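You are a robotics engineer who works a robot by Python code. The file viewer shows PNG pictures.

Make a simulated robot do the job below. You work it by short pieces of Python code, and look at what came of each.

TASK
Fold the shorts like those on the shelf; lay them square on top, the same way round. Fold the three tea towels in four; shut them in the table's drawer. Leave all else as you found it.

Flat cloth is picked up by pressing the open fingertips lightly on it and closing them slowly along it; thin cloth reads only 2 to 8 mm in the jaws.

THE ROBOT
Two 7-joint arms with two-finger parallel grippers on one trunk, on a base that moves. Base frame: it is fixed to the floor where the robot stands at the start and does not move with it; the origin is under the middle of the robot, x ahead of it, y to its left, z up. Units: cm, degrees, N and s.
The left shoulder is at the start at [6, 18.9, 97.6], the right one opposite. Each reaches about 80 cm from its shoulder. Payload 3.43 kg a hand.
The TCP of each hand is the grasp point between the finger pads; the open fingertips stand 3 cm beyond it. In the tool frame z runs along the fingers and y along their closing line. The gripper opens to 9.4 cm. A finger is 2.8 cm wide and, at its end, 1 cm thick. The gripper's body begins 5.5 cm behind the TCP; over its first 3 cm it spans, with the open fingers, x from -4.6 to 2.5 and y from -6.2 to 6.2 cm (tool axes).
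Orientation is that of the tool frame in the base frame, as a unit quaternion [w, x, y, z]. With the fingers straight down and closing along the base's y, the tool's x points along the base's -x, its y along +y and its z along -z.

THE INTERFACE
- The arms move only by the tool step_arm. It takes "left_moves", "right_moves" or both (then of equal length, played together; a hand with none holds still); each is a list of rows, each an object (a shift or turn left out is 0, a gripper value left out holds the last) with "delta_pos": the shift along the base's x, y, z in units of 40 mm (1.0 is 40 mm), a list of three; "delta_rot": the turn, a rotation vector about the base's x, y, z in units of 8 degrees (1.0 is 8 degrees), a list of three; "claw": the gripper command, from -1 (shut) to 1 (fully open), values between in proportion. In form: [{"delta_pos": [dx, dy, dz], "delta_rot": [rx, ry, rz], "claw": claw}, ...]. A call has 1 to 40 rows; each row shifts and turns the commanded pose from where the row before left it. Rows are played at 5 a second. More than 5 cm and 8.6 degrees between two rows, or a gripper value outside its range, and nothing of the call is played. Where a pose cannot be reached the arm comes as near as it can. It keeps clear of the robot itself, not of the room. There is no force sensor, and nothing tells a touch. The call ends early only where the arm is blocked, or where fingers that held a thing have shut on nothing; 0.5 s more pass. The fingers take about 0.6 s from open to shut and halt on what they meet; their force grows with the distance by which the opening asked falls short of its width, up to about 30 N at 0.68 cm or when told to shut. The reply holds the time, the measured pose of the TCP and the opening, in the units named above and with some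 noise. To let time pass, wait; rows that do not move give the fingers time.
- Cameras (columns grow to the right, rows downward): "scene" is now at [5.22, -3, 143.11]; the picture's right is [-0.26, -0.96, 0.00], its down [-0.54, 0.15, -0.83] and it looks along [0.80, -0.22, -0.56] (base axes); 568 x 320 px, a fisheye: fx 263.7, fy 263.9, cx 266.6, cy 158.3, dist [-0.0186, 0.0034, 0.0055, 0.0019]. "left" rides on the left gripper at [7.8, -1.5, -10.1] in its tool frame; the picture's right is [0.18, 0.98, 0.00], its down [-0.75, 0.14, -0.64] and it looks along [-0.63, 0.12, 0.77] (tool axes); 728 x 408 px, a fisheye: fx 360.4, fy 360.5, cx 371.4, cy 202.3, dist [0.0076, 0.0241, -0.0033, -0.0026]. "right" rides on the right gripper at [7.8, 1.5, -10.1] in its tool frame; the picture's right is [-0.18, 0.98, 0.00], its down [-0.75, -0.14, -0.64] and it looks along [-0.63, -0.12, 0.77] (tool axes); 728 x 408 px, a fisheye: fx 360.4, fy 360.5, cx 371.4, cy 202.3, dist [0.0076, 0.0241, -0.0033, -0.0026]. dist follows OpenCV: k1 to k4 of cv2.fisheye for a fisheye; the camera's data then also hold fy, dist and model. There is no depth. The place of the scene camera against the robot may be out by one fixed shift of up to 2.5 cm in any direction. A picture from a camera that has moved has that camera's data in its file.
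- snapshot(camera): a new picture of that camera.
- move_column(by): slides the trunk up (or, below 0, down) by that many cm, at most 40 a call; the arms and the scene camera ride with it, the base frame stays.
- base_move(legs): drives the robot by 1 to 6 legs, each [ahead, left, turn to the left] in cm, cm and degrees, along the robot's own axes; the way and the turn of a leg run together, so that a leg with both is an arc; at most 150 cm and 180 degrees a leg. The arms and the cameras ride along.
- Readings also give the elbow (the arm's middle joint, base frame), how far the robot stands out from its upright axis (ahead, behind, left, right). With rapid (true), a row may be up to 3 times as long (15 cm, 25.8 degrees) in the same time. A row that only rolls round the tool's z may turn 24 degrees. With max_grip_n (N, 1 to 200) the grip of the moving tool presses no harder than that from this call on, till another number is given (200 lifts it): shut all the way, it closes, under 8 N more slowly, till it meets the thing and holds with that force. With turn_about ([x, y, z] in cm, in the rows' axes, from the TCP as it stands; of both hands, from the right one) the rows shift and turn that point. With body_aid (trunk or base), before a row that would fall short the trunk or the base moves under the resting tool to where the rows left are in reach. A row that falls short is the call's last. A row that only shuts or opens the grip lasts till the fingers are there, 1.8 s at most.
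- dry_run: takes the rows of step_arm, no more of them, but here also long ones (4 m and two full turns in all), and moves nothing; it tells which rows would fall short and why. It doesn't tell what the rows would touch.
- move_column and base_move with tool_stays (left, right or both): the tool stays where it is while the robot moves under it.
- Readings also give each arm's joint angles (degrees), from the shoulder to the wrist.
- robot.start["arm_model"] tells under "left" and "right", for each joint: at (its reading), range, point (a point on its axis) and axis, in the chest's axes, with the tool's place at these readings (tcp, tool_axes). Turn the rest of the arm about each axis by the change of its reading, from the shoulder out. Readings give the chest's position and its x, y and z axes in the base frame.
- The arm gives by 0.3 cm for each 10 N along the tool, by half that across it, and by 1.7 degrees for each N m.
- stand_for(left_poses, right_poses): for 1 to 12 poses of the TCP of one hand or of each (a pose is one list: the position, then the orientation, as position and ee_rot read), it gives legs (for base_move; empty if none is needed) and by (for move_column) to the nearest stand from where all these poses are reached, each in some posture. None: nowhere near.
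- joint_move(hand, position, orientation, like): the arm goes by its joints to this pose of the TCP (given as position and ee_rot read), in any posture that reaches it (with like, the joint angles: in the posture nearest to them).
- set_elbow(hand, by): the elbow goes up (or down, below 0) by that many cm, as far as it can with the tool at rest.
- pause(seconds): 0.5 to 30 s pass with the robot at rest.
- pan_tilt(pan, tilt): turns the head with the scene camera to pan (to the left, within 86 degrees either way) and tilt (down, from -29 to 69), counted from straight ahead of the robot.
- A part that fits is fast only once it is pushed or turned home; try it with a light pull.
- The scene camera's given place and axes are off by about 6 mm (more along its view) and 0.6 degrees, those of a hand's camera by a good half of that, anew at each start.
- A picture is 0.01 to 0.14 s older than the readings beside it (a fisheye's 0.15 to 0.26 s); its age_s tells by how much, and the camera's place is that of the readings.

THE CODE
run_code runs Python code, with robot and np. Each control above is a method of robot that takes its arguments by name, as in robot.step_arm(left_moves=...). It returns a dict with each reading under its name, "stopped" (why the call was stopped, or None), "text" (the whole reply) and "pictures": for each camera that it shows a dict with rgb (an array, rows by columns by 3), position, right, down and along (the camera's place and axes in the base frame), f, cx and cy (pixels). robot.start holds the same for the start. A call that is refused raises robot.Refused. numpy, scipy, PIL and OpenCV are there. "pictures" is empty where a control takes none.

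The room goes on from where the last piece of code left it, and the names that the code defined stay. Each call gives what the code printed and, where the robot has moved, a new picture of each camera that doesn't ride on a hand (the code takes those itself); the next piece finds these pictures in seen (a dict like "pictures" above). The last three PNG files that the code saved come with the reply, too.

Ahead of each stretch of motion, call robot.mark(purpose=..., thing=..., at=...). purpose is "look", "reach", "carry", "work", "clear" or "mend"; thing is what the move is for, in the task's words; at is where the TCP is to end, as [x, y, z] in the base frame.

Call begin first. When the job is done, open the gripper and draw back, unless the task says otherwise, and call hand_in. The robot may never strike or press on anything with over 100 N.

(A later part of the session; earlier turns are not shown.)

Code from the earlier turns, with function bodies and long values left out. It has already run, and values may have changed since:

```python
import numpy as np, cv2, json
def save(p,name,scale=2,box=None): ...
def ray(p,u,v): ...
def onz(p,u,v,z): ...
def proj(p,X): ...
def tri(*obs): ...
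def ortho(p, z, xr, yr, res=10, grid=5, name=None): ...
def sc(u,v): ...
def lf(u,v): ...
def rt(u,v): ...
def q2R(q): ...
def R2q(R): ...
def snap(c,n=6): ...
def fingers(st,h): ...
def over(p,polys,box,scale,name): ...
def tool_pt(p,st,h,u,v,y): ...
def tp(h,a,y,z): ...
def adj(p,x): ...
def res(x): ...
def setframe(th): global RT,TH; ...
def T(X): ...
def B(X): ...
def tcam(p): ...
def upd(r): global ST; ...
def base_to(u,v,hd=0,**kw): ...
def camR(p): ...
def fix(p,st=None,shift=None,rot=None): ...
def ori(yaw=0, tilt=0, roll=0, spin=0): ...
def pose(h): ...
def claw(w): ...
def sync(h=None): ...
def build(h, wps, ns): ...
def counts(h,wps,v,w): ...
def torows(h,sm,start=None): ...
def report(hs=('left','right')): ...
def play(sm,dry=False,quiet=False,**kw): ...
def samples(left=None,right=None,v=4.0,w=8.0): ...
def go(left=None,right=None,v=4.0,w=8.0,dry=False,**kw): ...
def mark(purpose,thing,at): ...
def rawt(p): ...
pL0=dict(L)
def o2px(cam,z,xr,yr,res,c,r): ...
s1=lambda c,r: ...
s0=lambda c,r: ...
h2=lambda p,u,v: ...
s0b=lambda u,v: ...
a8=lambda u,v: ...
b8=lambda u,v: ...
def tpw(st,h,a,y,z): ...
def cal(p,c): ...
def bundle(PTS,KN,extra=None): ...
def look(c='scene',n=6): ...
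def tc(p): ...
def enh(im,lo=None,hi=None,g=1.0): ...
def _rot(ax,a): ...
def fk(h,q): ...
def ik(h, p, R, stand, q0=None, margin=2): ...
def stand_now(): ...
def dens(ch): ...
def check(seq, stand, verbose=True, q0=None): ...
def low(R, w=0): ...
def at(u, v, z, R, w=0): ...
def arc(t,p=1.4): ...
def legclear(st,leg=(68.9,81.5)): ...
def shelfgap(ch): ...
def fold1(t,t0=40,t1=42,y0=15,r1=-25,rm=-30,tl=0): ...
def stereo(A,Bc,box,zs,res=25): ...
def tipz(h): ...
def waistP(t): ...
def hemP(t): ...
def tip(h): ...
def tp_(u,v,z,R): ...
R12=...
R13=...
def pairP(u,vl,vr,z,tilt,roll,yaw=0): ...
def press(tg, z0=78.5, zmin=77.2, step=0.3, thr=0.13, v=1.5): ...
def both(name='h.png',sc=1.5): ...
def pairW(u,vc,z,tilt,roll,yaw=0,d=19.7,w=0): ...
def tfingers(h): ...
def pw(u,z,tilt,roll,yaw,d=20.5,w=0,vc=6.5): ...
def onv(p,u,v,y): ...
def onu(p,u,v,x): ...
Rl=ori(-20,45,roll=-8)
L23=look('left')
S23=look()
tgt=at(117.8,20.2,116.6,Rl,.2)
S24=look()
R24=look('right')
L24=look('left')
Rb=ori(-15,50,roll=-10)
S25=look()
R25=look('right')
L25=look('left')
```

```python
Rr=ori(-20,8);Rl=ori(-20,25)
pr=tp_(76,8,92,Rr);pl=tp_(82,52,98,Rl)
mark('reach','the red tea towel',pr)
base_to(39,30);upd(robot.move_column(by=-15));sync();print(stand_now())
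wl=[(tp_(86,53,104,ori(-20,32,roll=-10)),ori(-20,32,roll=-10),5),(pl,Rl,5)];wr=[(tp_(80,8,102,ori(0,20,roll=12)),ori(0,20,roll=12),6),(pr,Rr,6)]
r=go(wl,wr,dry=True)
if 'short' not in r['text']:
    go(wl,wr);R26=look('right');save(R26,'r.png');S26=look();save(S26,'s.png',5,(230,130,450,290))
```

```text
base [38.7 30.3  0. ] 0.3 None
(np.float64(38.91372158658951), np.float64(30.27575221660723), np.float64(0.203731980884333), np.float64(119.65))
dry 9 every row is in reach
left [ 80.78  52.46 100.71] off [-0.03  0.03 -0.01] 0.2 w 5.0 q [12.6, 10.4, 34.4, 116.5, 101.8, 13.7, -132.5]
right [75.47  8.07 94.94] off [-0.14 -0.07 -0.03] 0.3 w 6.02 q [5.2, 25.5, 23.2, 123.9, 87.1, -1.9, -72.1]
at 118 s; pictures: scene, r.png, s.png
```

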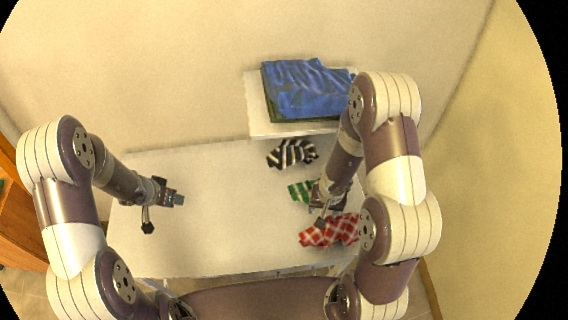

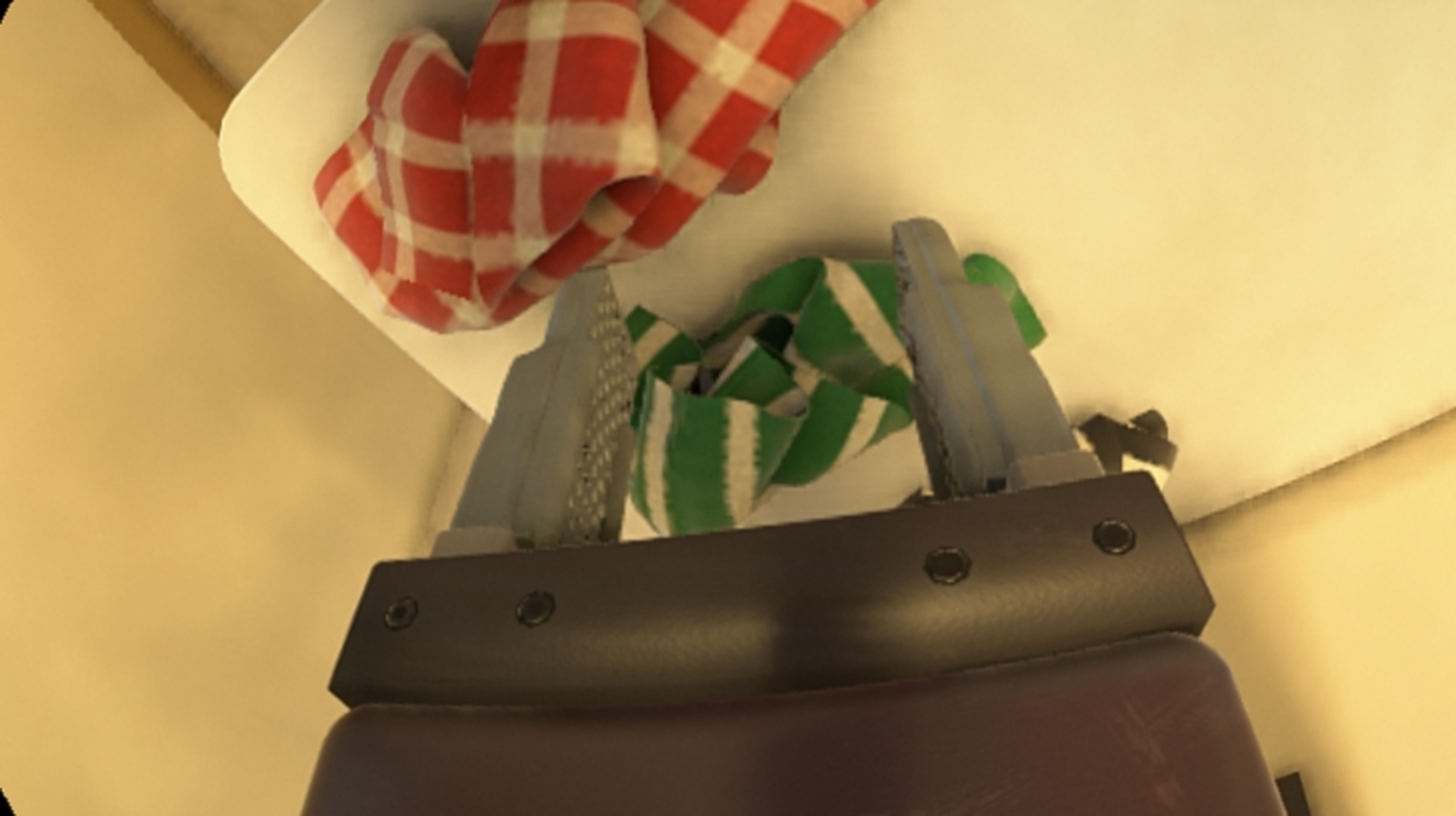

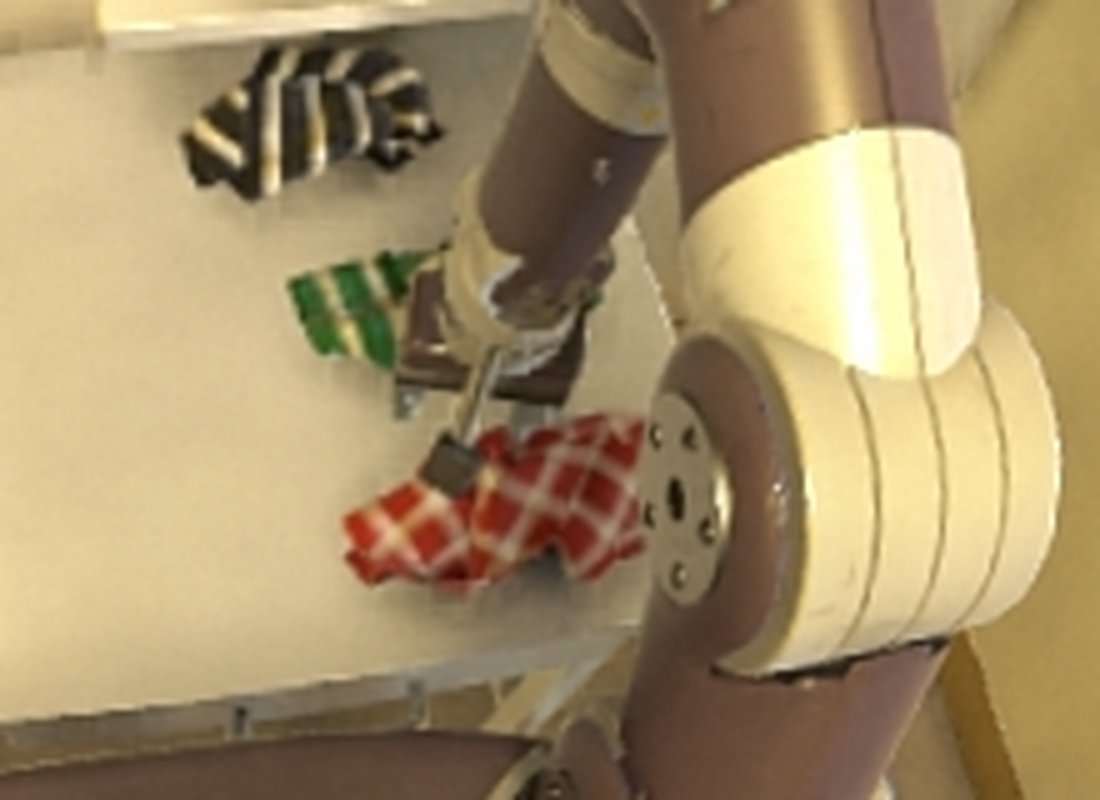

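```python
save(R13,'a.png',5,(0,0,270,200));save(R12,'b.png',6,(0,190,220,408));save(tc(pL0),'c.png',7,(0,190,130,330))
```

```text
at 118 s; pictures: a.png, b.png, c.png
```

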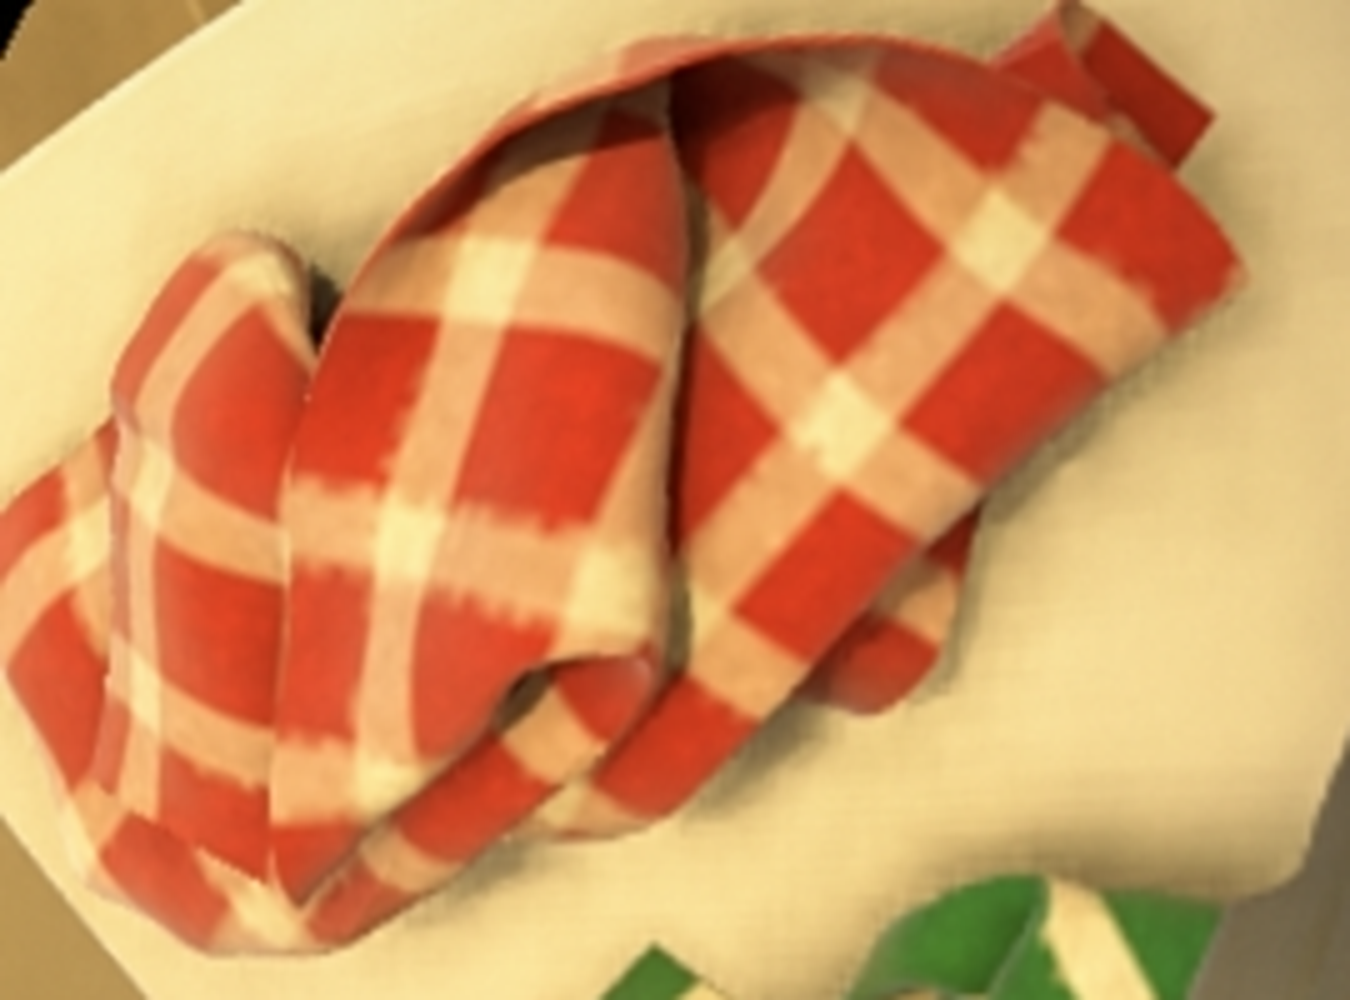

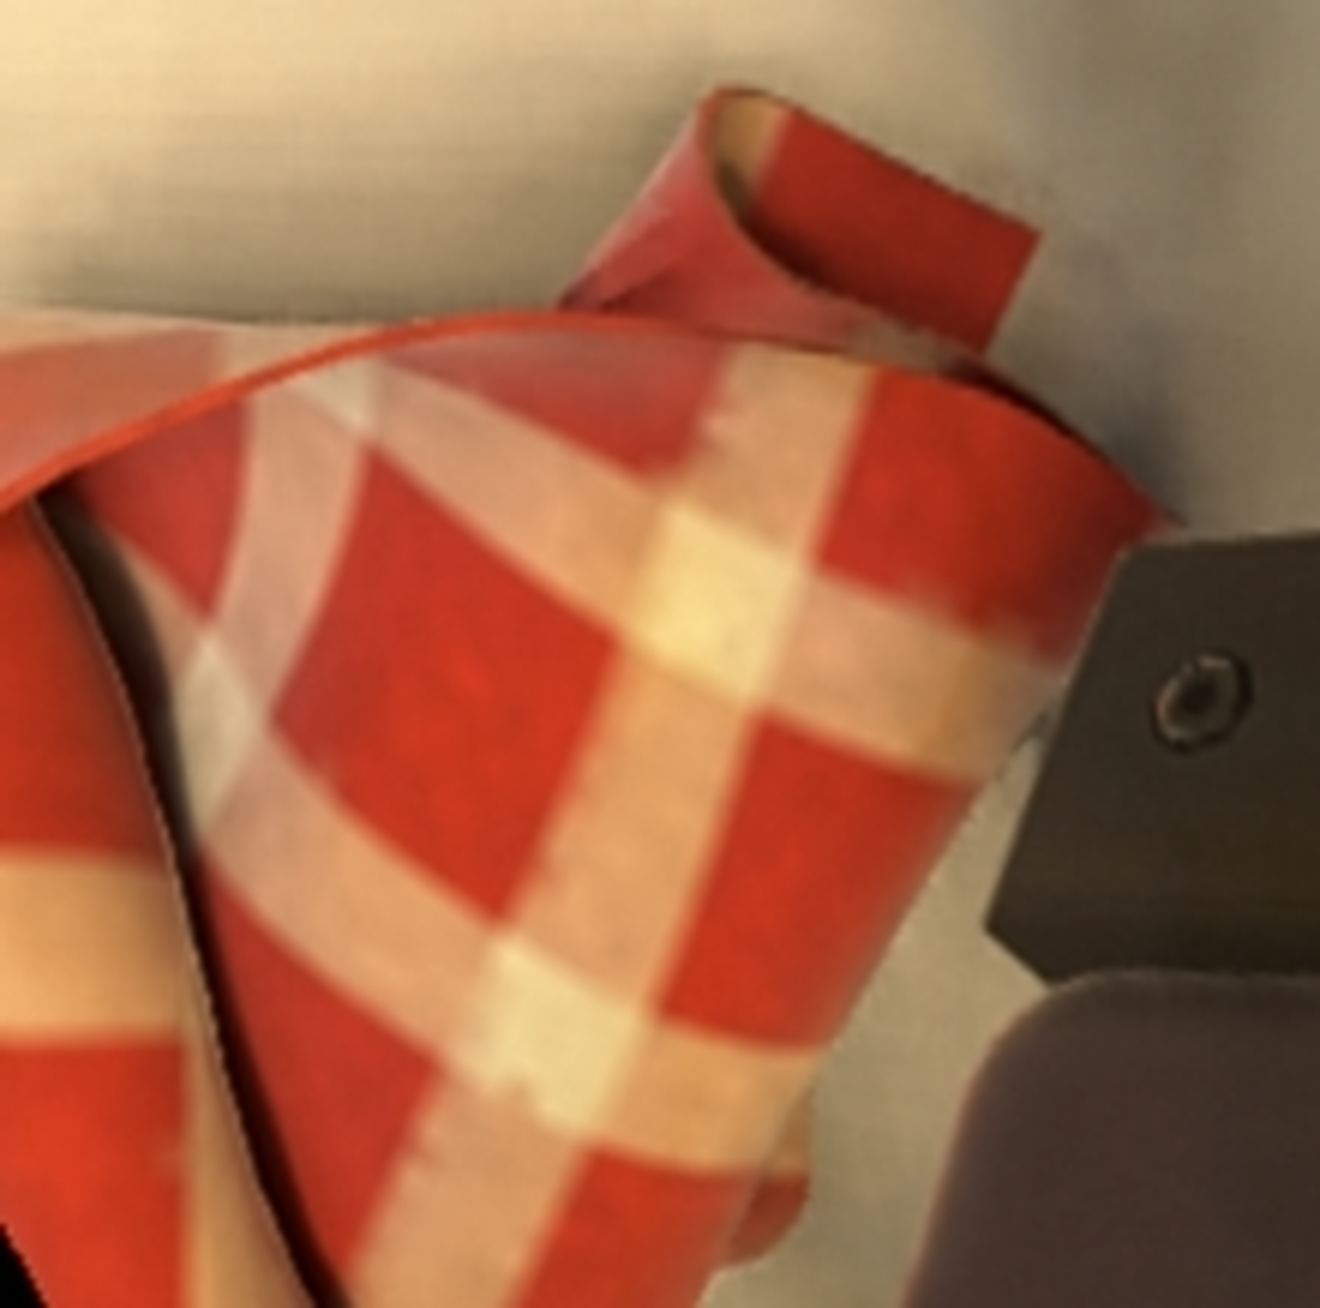

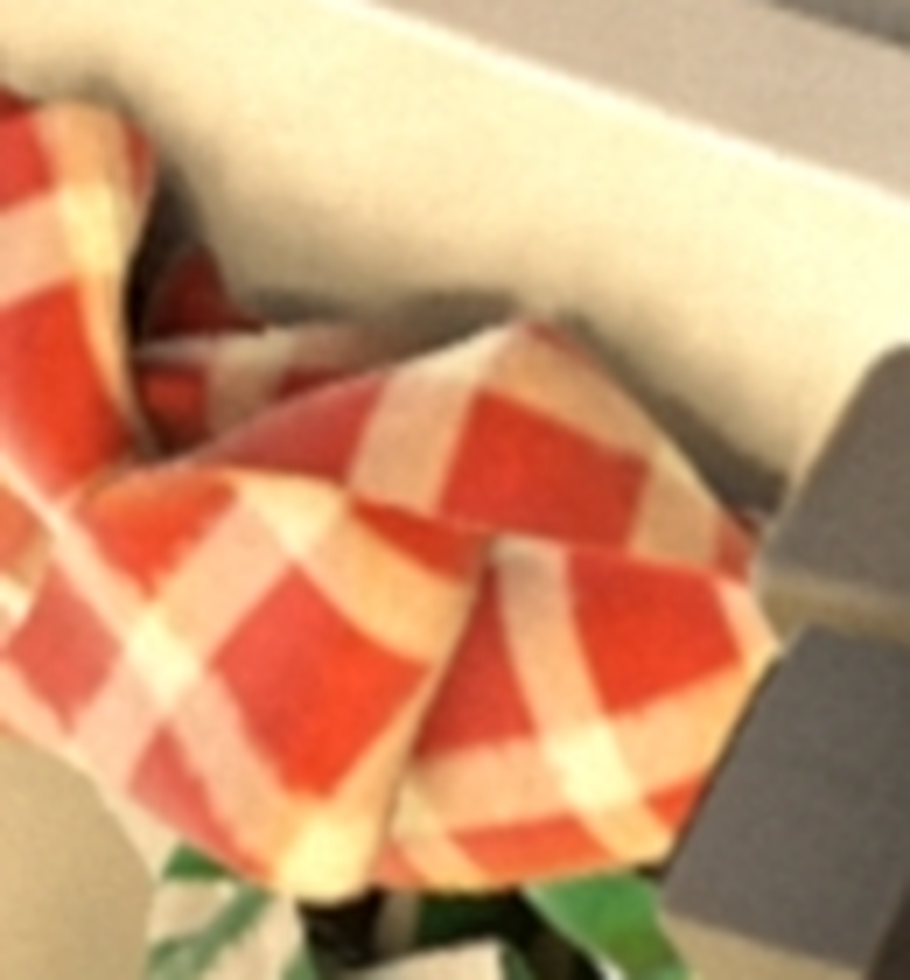

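```python
a5=lambda u,v:(R13,u/5-.5,v/5-.5); b6=lambda u,v:(R12,u/6-.5,190+v/6-.5)
for n,o in dict(corner=[a5(1215,117),b6(1042,232)],uturn=[a5(1068,3),b6(722,90)],edge_in=[a5(1178,167),b6(985,355)],fold2=[a5(1247,265),b6(1183,522)],cross=[a5(995,238),b6(715,605)],cross2=[a5(840,420),b6(565,1040)],under=[a5(990,68),b6(560,305)]).items():
    print(n,tri(*o),onz(o[0][0],o[0][1],o[0][2],78.1).round(1),onz(o[1][0],o[1][1],o[1][2],78.1).round(1))
ortho(R13,78.3,(62,86),(-2,22),res=40,grid=2,name='o.png');
```

```text
corner (array([72.23, 14.71, 78.63]), [0.1, 0.1]) [72.3 14.6 78.1] [72.5 14.7 78.1]
uturn (array([69.72, 13.25, 78.86]), [0.13, 0.13]) [69.8 13.  78.1] [70.1 13.2 78.1]
edge_in (array([72.71, 13.9 , 79.03]), [0.03, 0.03]) [72.9 13.7 78.1] [73.3 13.7 78.1]
fold2 (array([74.34, 14.56, 80.01]), [0.09, 0.09]) [74.9 14.2 78.1] [75.8 14.2 78.1]
cross (array([72.47, 11.25, 80.39]), [0.12, 0.12]) [72.9 10.6 78.1] [74.  10.3 78.1]
cross2 (array([73.73,  8.54, 82.21]), [0.17, 0.17]) [74.8  6.8 78.1] [77.4  5.6 78.1]
under (array([70.02, 11.88, 80.05]), [0.06, 0.06]) [70.3 11.5 78.1] [70.9 11.  78.1]
at 118 s; pictures: o.png
```

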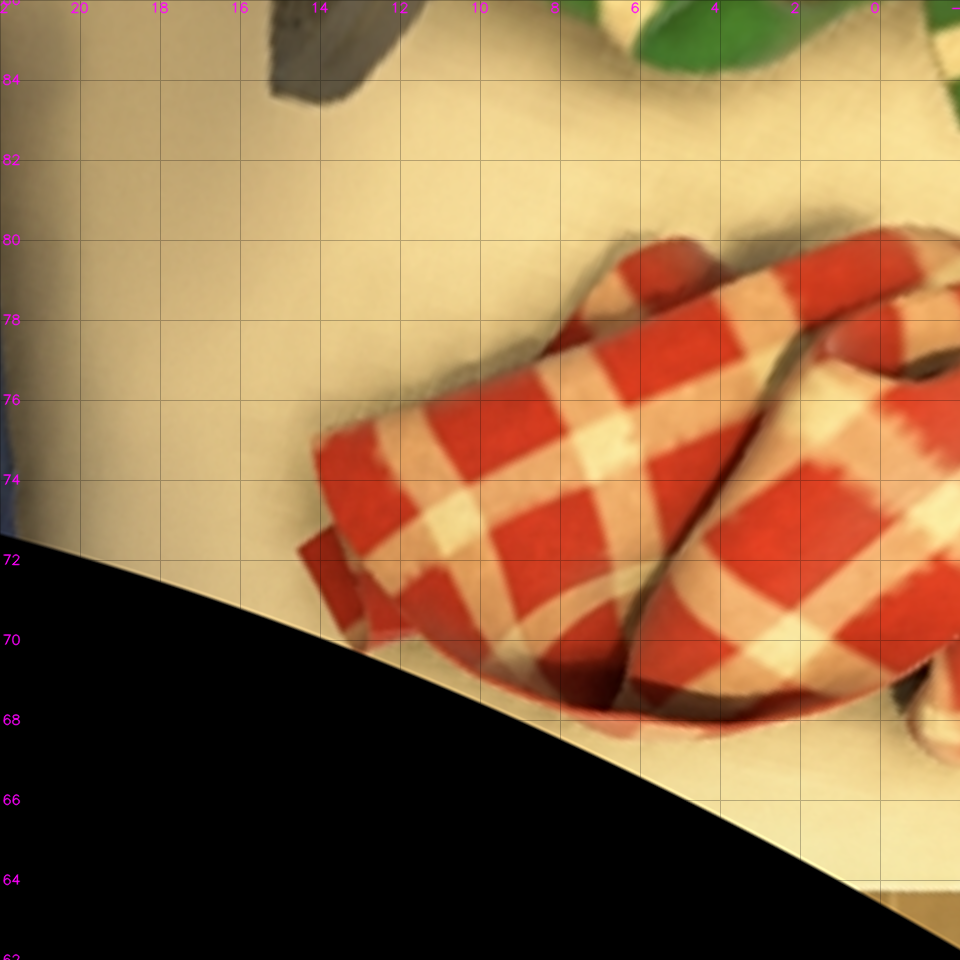

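```python
ZC={'left':77.55,'right':78.3}
Rg=ori(-62,0)
wr=[(at(70.2,13.6,ZC['right']+5,Rg,3.2),Rg,3.2)]
r=go(right=wr+[(at(70.3,13.2,ZC['right'],Rg,3.2),Rg,3.2)],dry=True)
if 'short' not in r['text']:
    mark('reach','a corner of the red tea towel',wr[0][0]);go(right=wr,v=3)
    R27=look('right');save(R27,'r.png');ortho(R27,78.6,(62,82),(4,22),res=40,grid=2,name='o.png')
```

```text
dry 8 every row is in reach
right [70.1  13.61 86.21] off [-0.1   0.01 -0.09] 0.6 w 3.22 q [-4.9, 19.5, 60.5, 99.8, 107.0, -0.3, -39.4]
at 120 s; pictures: scene, r.png, o.png
```

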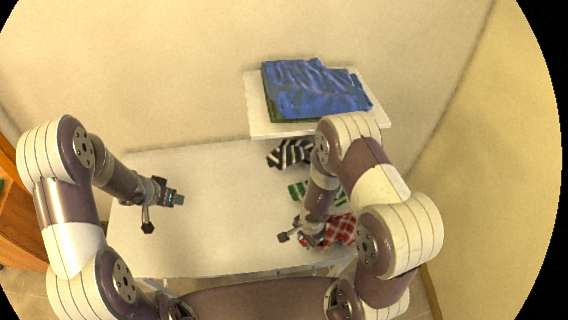

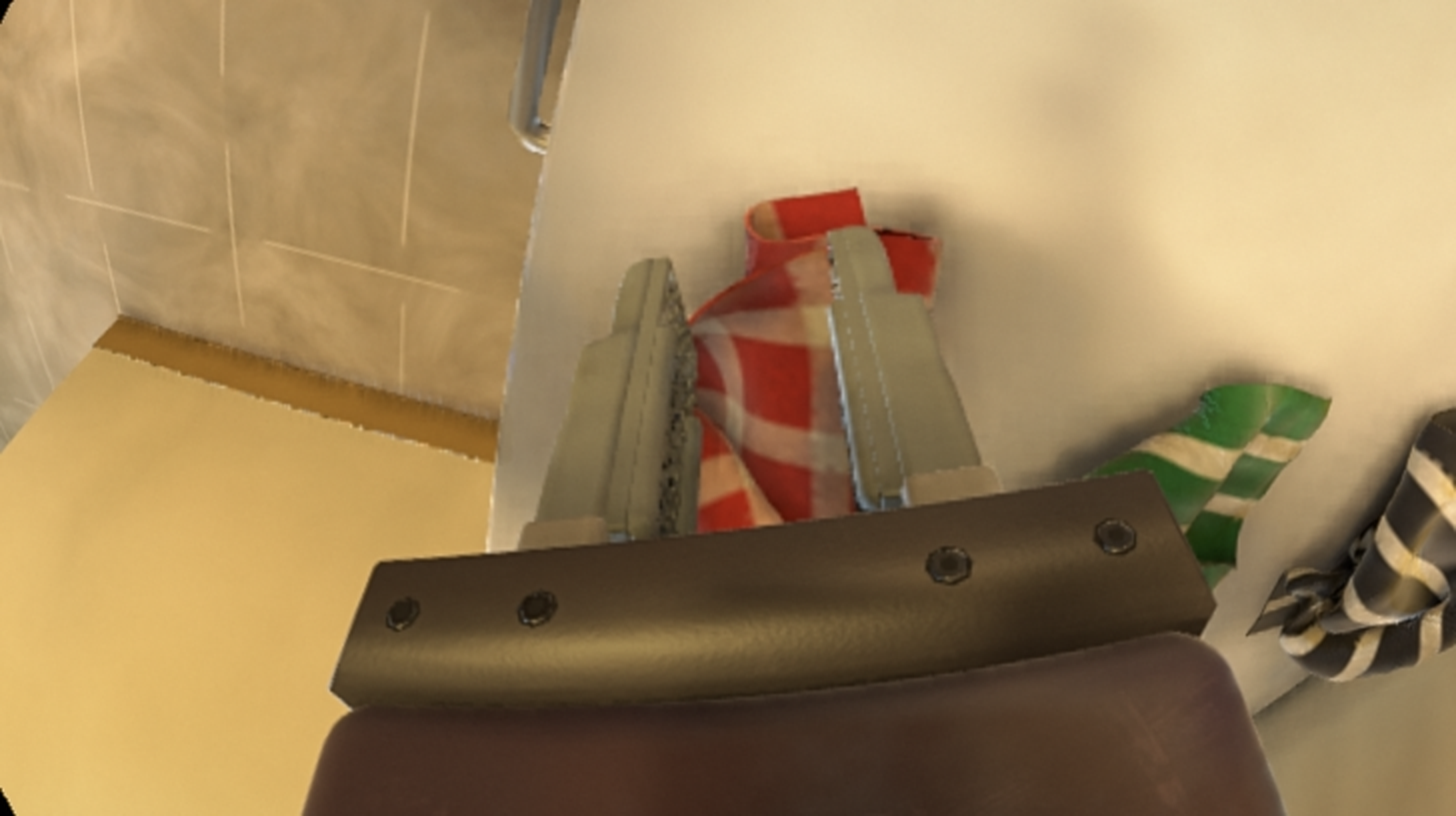

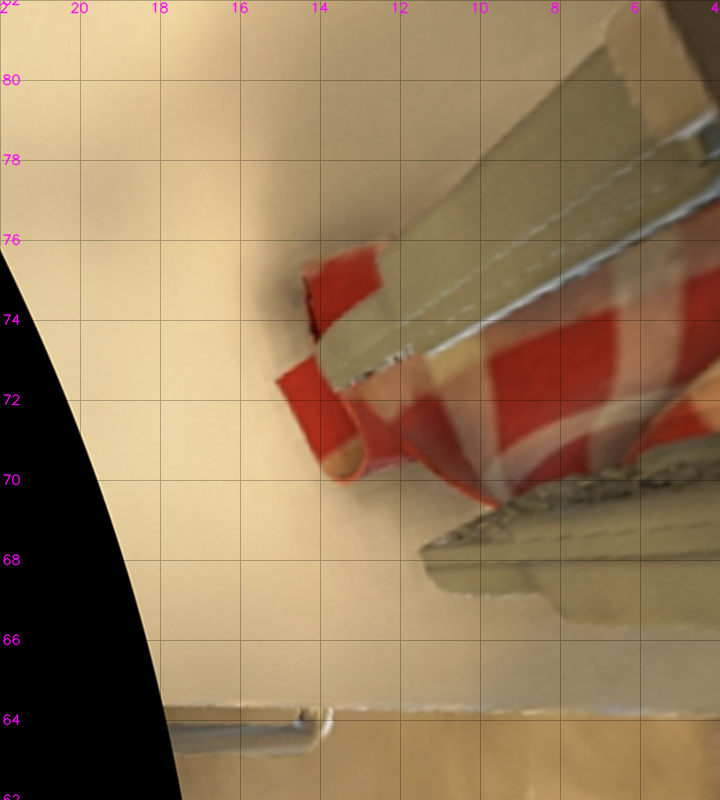

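```python
def pinch(h,u,v,R,w,shift=(0,0),R2=None,z=None,v_=1.5,n=6):
    z=ZC[h]-.12 if z is None else z;R2=R2 or R
    return [(at(u,v,z,R,w),R,w,v_),(at(u+shift[0],v+shift[1],z,R2,.4),R2,.4,None,n),(None,None,0,None,1)]
wr=pinch('right',70.55,13.5,Rg,3.2,(.7,.38),n=5)
r=go(right=wr,dry=True)
if 'short' not in r['text']:
    mark('reach','a corner of the red tea towel',wr[1][0]);go(right=wr[:1]);print(tipz('right'));go(right=wr[1:])
    R28=look('right');save(R28,'r.png',3,(200,40,560,280))
```

```text
dry 10 every row is in reach
right [70.39 13.52 81.55] off [-0.16  0.02  0.37] 0.6 w 3.18 q [-4.6, 23.1, 72.7, 83.6, 105.3, -0.3, -38.2]
78.5260600754998
right [71.06 13.89 81.54] off [-0.19  0.01  0.36] 0.4 w 0.21 q [-5.5, 26.2, 68.1, 85.3, 105.6, -0.5, -37.8]
at 123 s; pictures: scene, r.png
```

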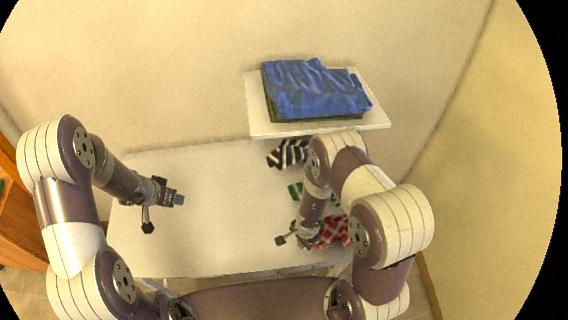

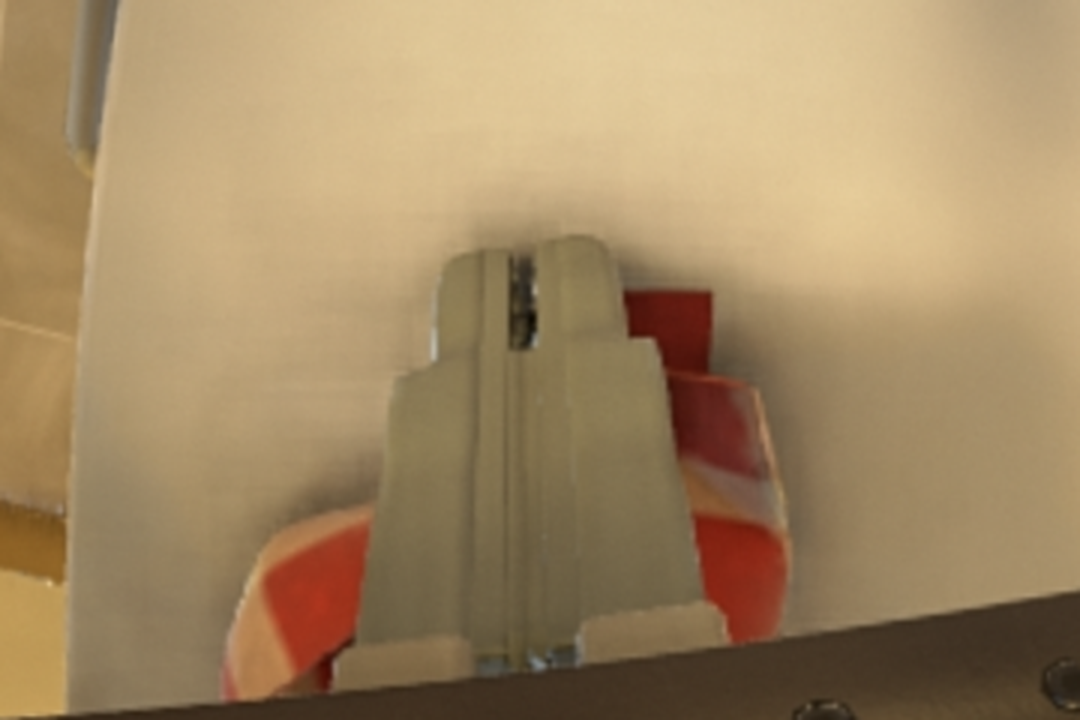

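```python
wr=[(at(72,16,86,ori(-55,0),0),ori(-55,0),0)]
mark('work','lift the red tea towel by its corner',wr[0][0]);go(right=wr,v=2)
R29=look('right');save(R29,'r.png',1.5)
```

```text
right [71.92 16.1  88.92] off [-0.08  0.1  -0.08] 0.2 w 0.17 q [-9.7, 29.9, 36.0, 114.1, 103.2, -0.1, -38.2]
at 124 s; pictures: scene, r.png
```

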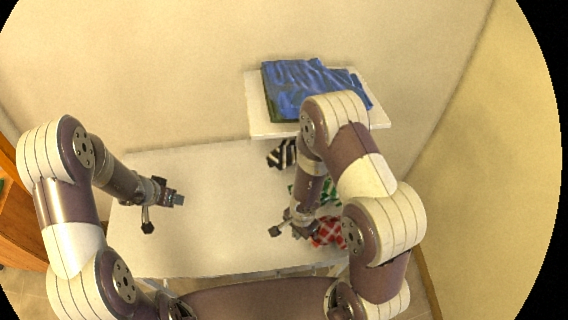

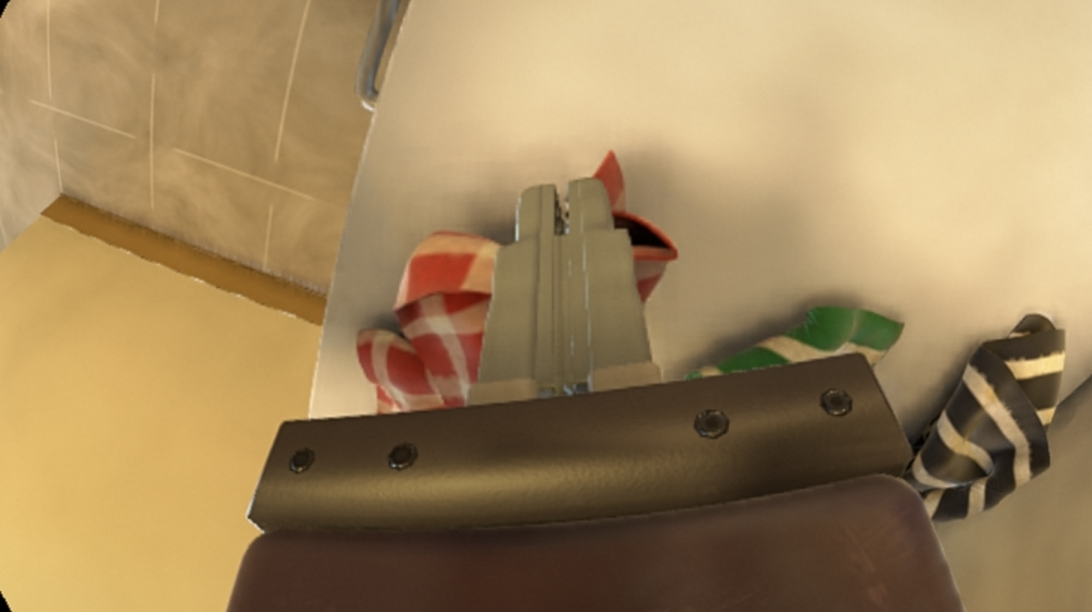

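```python
R1_=ori(-25,8);R2_=ori(15,28);R3_=ori(32,50)
wr=[(tp_(75,22,100,R1_),R1_,0),(tp_(79,30,114,R2_),R2_,0),(tp_(83,36,127,R3_),R3_,0)]
Rl=ori(-45,50)
wl=[(tp_(80,58,100,ori(-30,32)),ori(-30,32),5),(tp_(78,62,102,ori(-38,42)),ori(-38,42),5),(tp_(76,62,104,Rl),Rl,5)]
r=go(wl,wr,dry=True)
if 'short' not in r['text']:
    mark('work','lift the red tea towel by its corner',wr[-1][0]);go(wl,wr,v=3.5)
    S30=look();L30=look('left');save(L30,'l.png');save(S30,'s.png',5,(130,60,370,280))
```

```text
dry 14 every row is in reach
left [ 74.3   63.69 105.86] off [-0.08  0.07 -0.07] 0.3 w 5.0 q [54.1, 20.3, 24.5, 115.9, 66.7, 55.4, -156.9]
right [ 81.    35.11 129.09] off [-0.05  0.33  0.16] 1.3 w 0.17 q [-34.5, -7.1, 7.3, 117.2, 164.9, -12.1, -163.4]
at 130 s; pictures: scene, l.png, s.png
```

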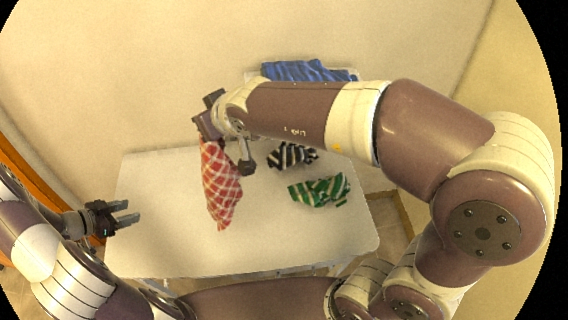

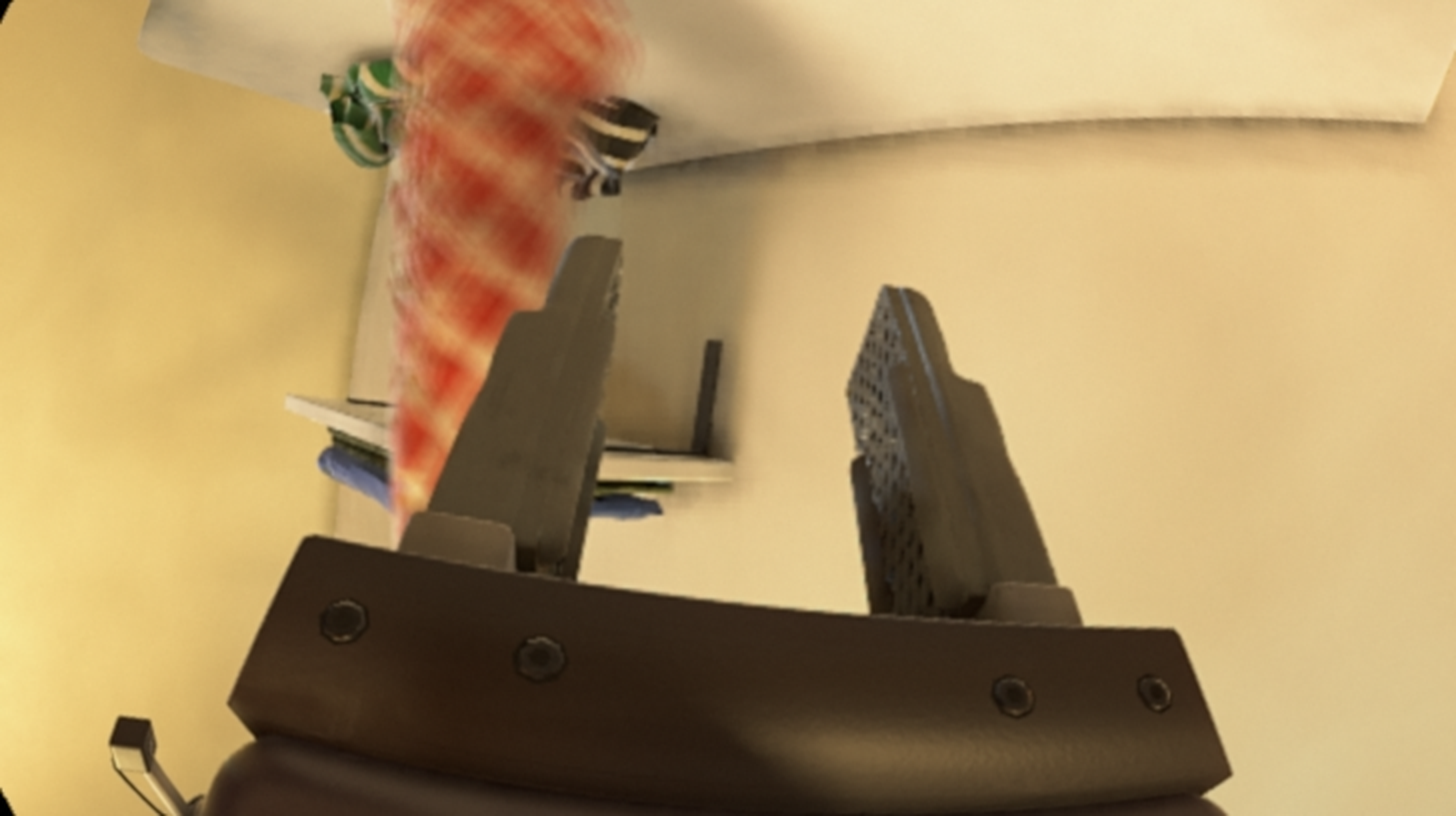

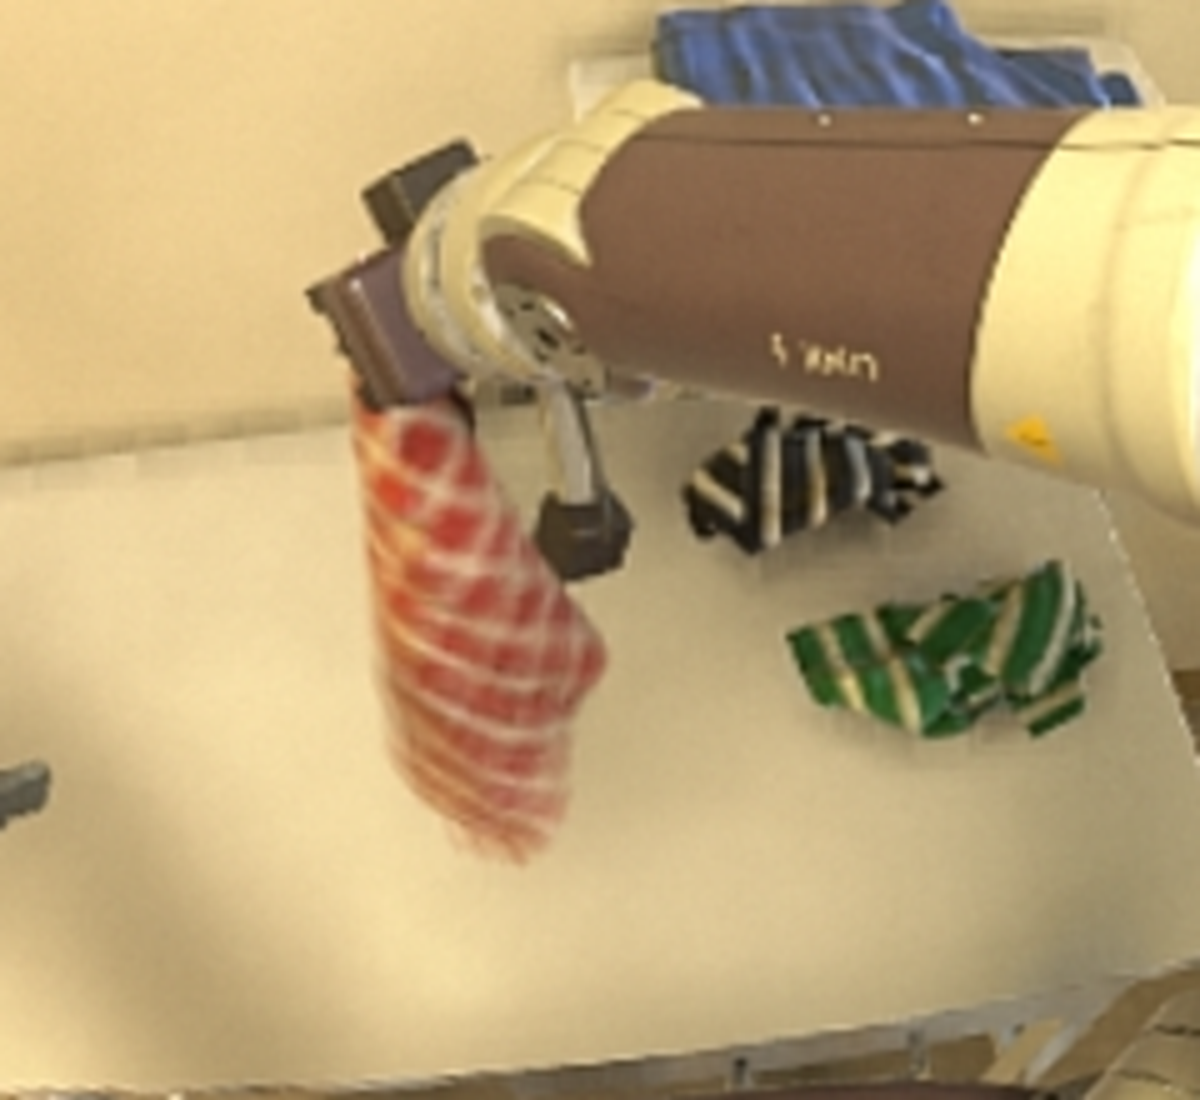

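```python
def still(c='scene',maxn=12,thr=None):
    prev=None
    for i in range(maxn):
        a=cv2.GaussianBlur(robot.snapshot(camera=c)['pictures'][c]['rgb'].astype(np.float32),(0,0),1.2)
        if prev is not None:
            d=(abs(a-prev).max(2)>14).sum();print(d,end=' ')
            if d<8:break
        prev=a
    print()
still()
S30=look(n=3);L30=look('left',n=1);save(L30,'l.png');save(S30,'s.png',7,(170,110,290,250));R30=look('right',n=1);save(R30,'r.png',1.5)
```

```text
57 53 67 48 22 29 44 27 98 2
at 136 s; pictures: l.png, s.png, r.png
```

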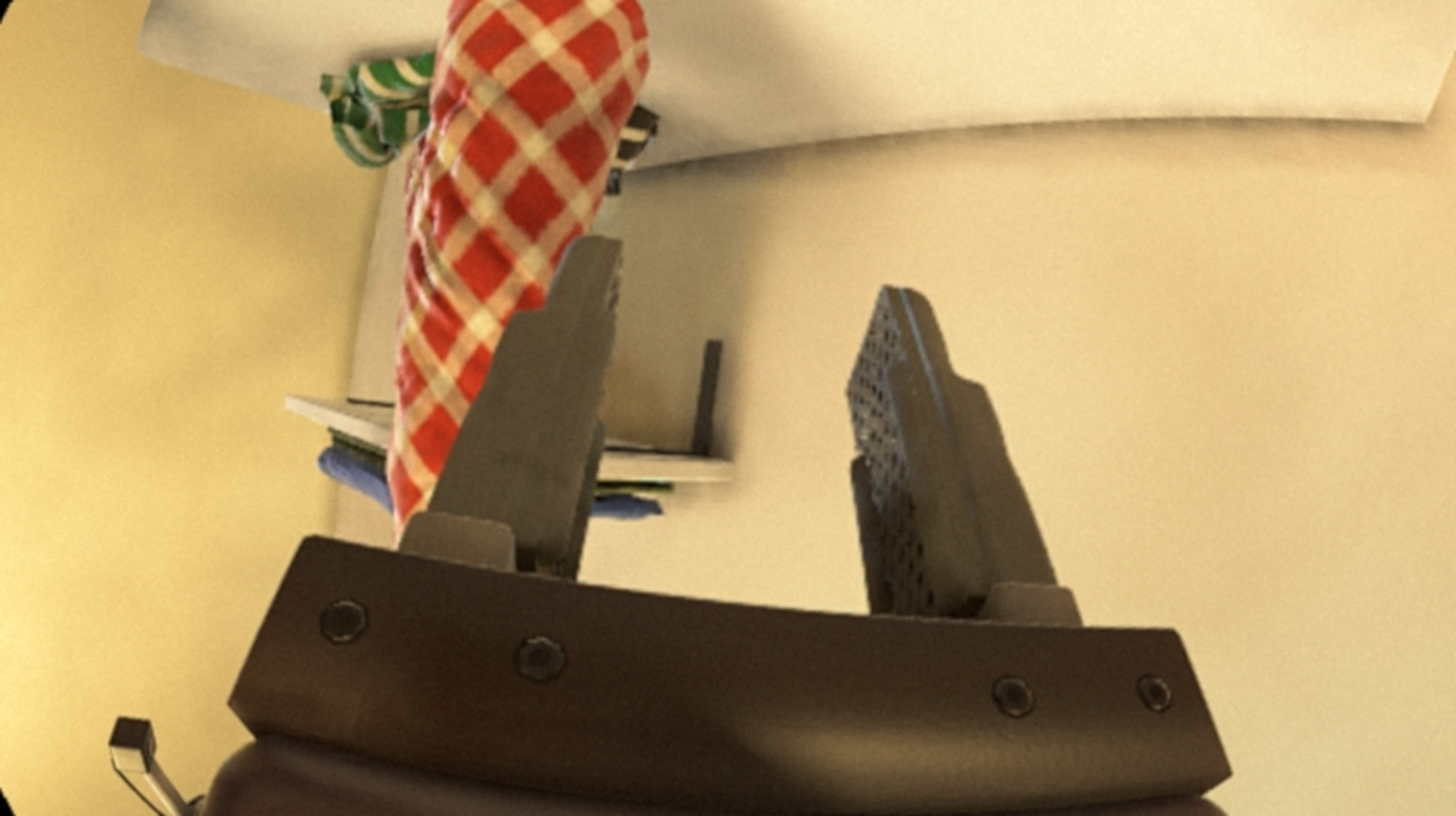

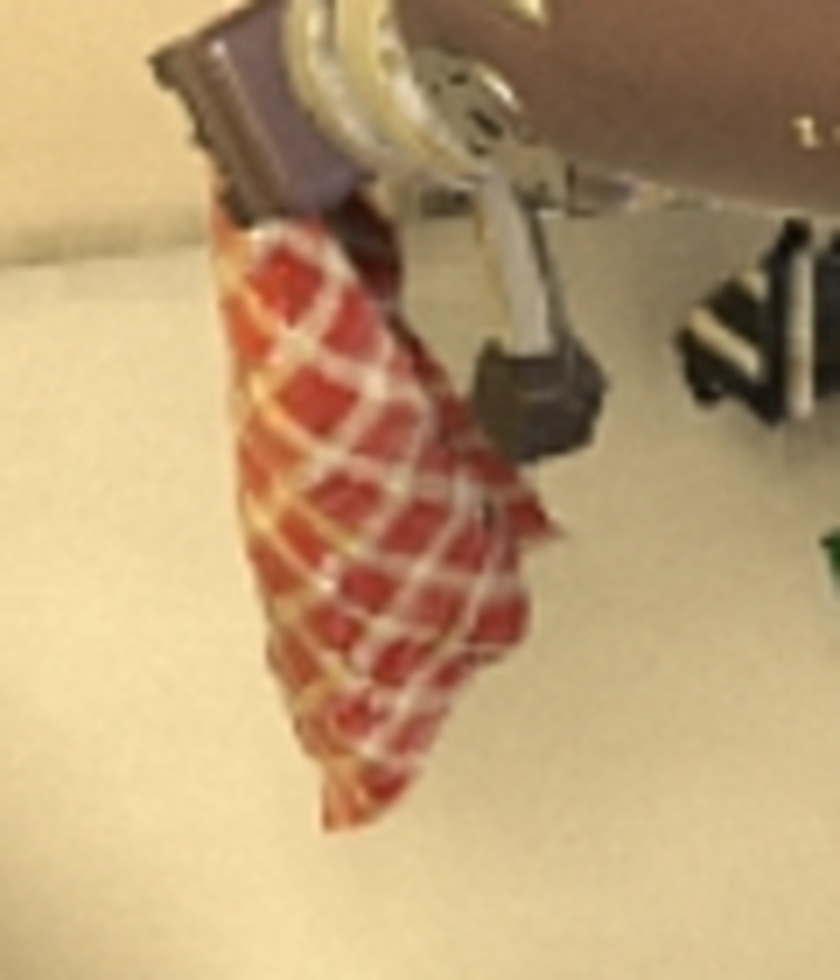

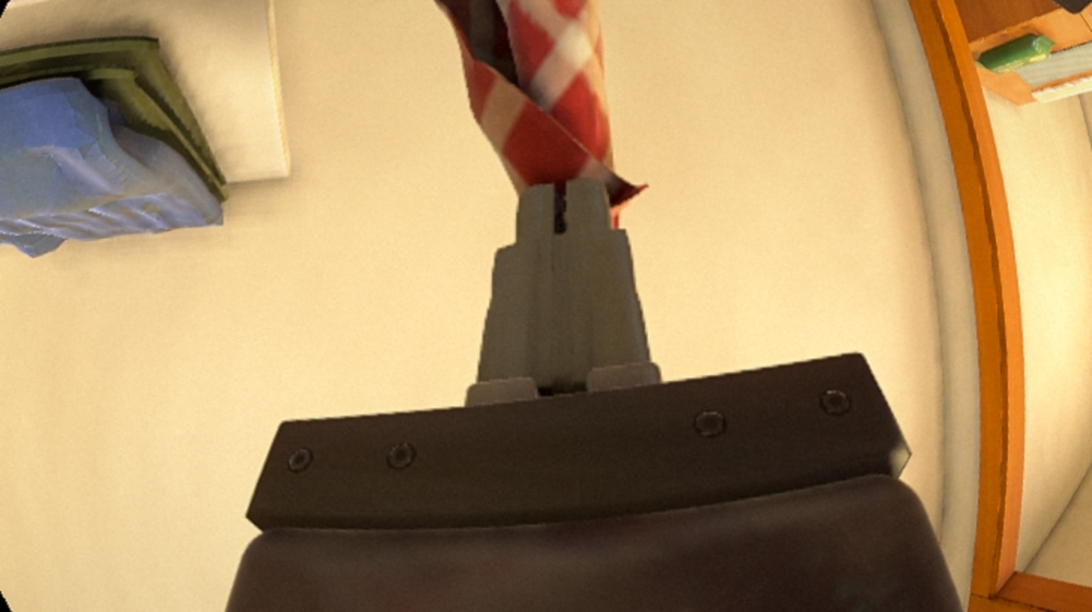

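```python
S31=look(n=4);L31=look('left',n=2);save(S31,'s.png',7,(170,110,290,250));save(L31,'l.png',3,(150,0,400,290))
t=tip('right');print(t.round(1),S31['position'].round(1))
def nearvert(p,u,v,t):
    o,d=ray(p,u,v);s=((t[:2]-o[:2])@d[:2])/(d[:2]@d[:2]);return (o+s*d).round(1)
for n,(u,v) in dict(low=(330,828),corner=(565,535),bulge=(528,625)).items():
    print(n,nearvert(S30,170+u/7-.5,110+v/7-.5,t),[onu(S30,170+u/7-.5,110+v/7-.5,x).tolist() for x in(78,83,88)])
```

```text
[ 83.   36.3 127.2] [ 41.8  29.2 163.5]
low [81.2 42.  77.1] [[78.0, 41.0, 84.0], [83.0, 42.6, 73.0], [88.0, 44.2, 62.0]]
corner [82.8 28.4 99.7] [[78.0, 28.5, 107.2], [83.0, 28.4, 99.4], [88.0, 28.3, 91.6]]
bulge [83.2 30.4 92.1] [[78.0, 30.3, 101.1], [83.0, 30.4, 92.4], [88.0, 30.5, 83.8]]
at 137 s; pictures: s.png, l.png
```

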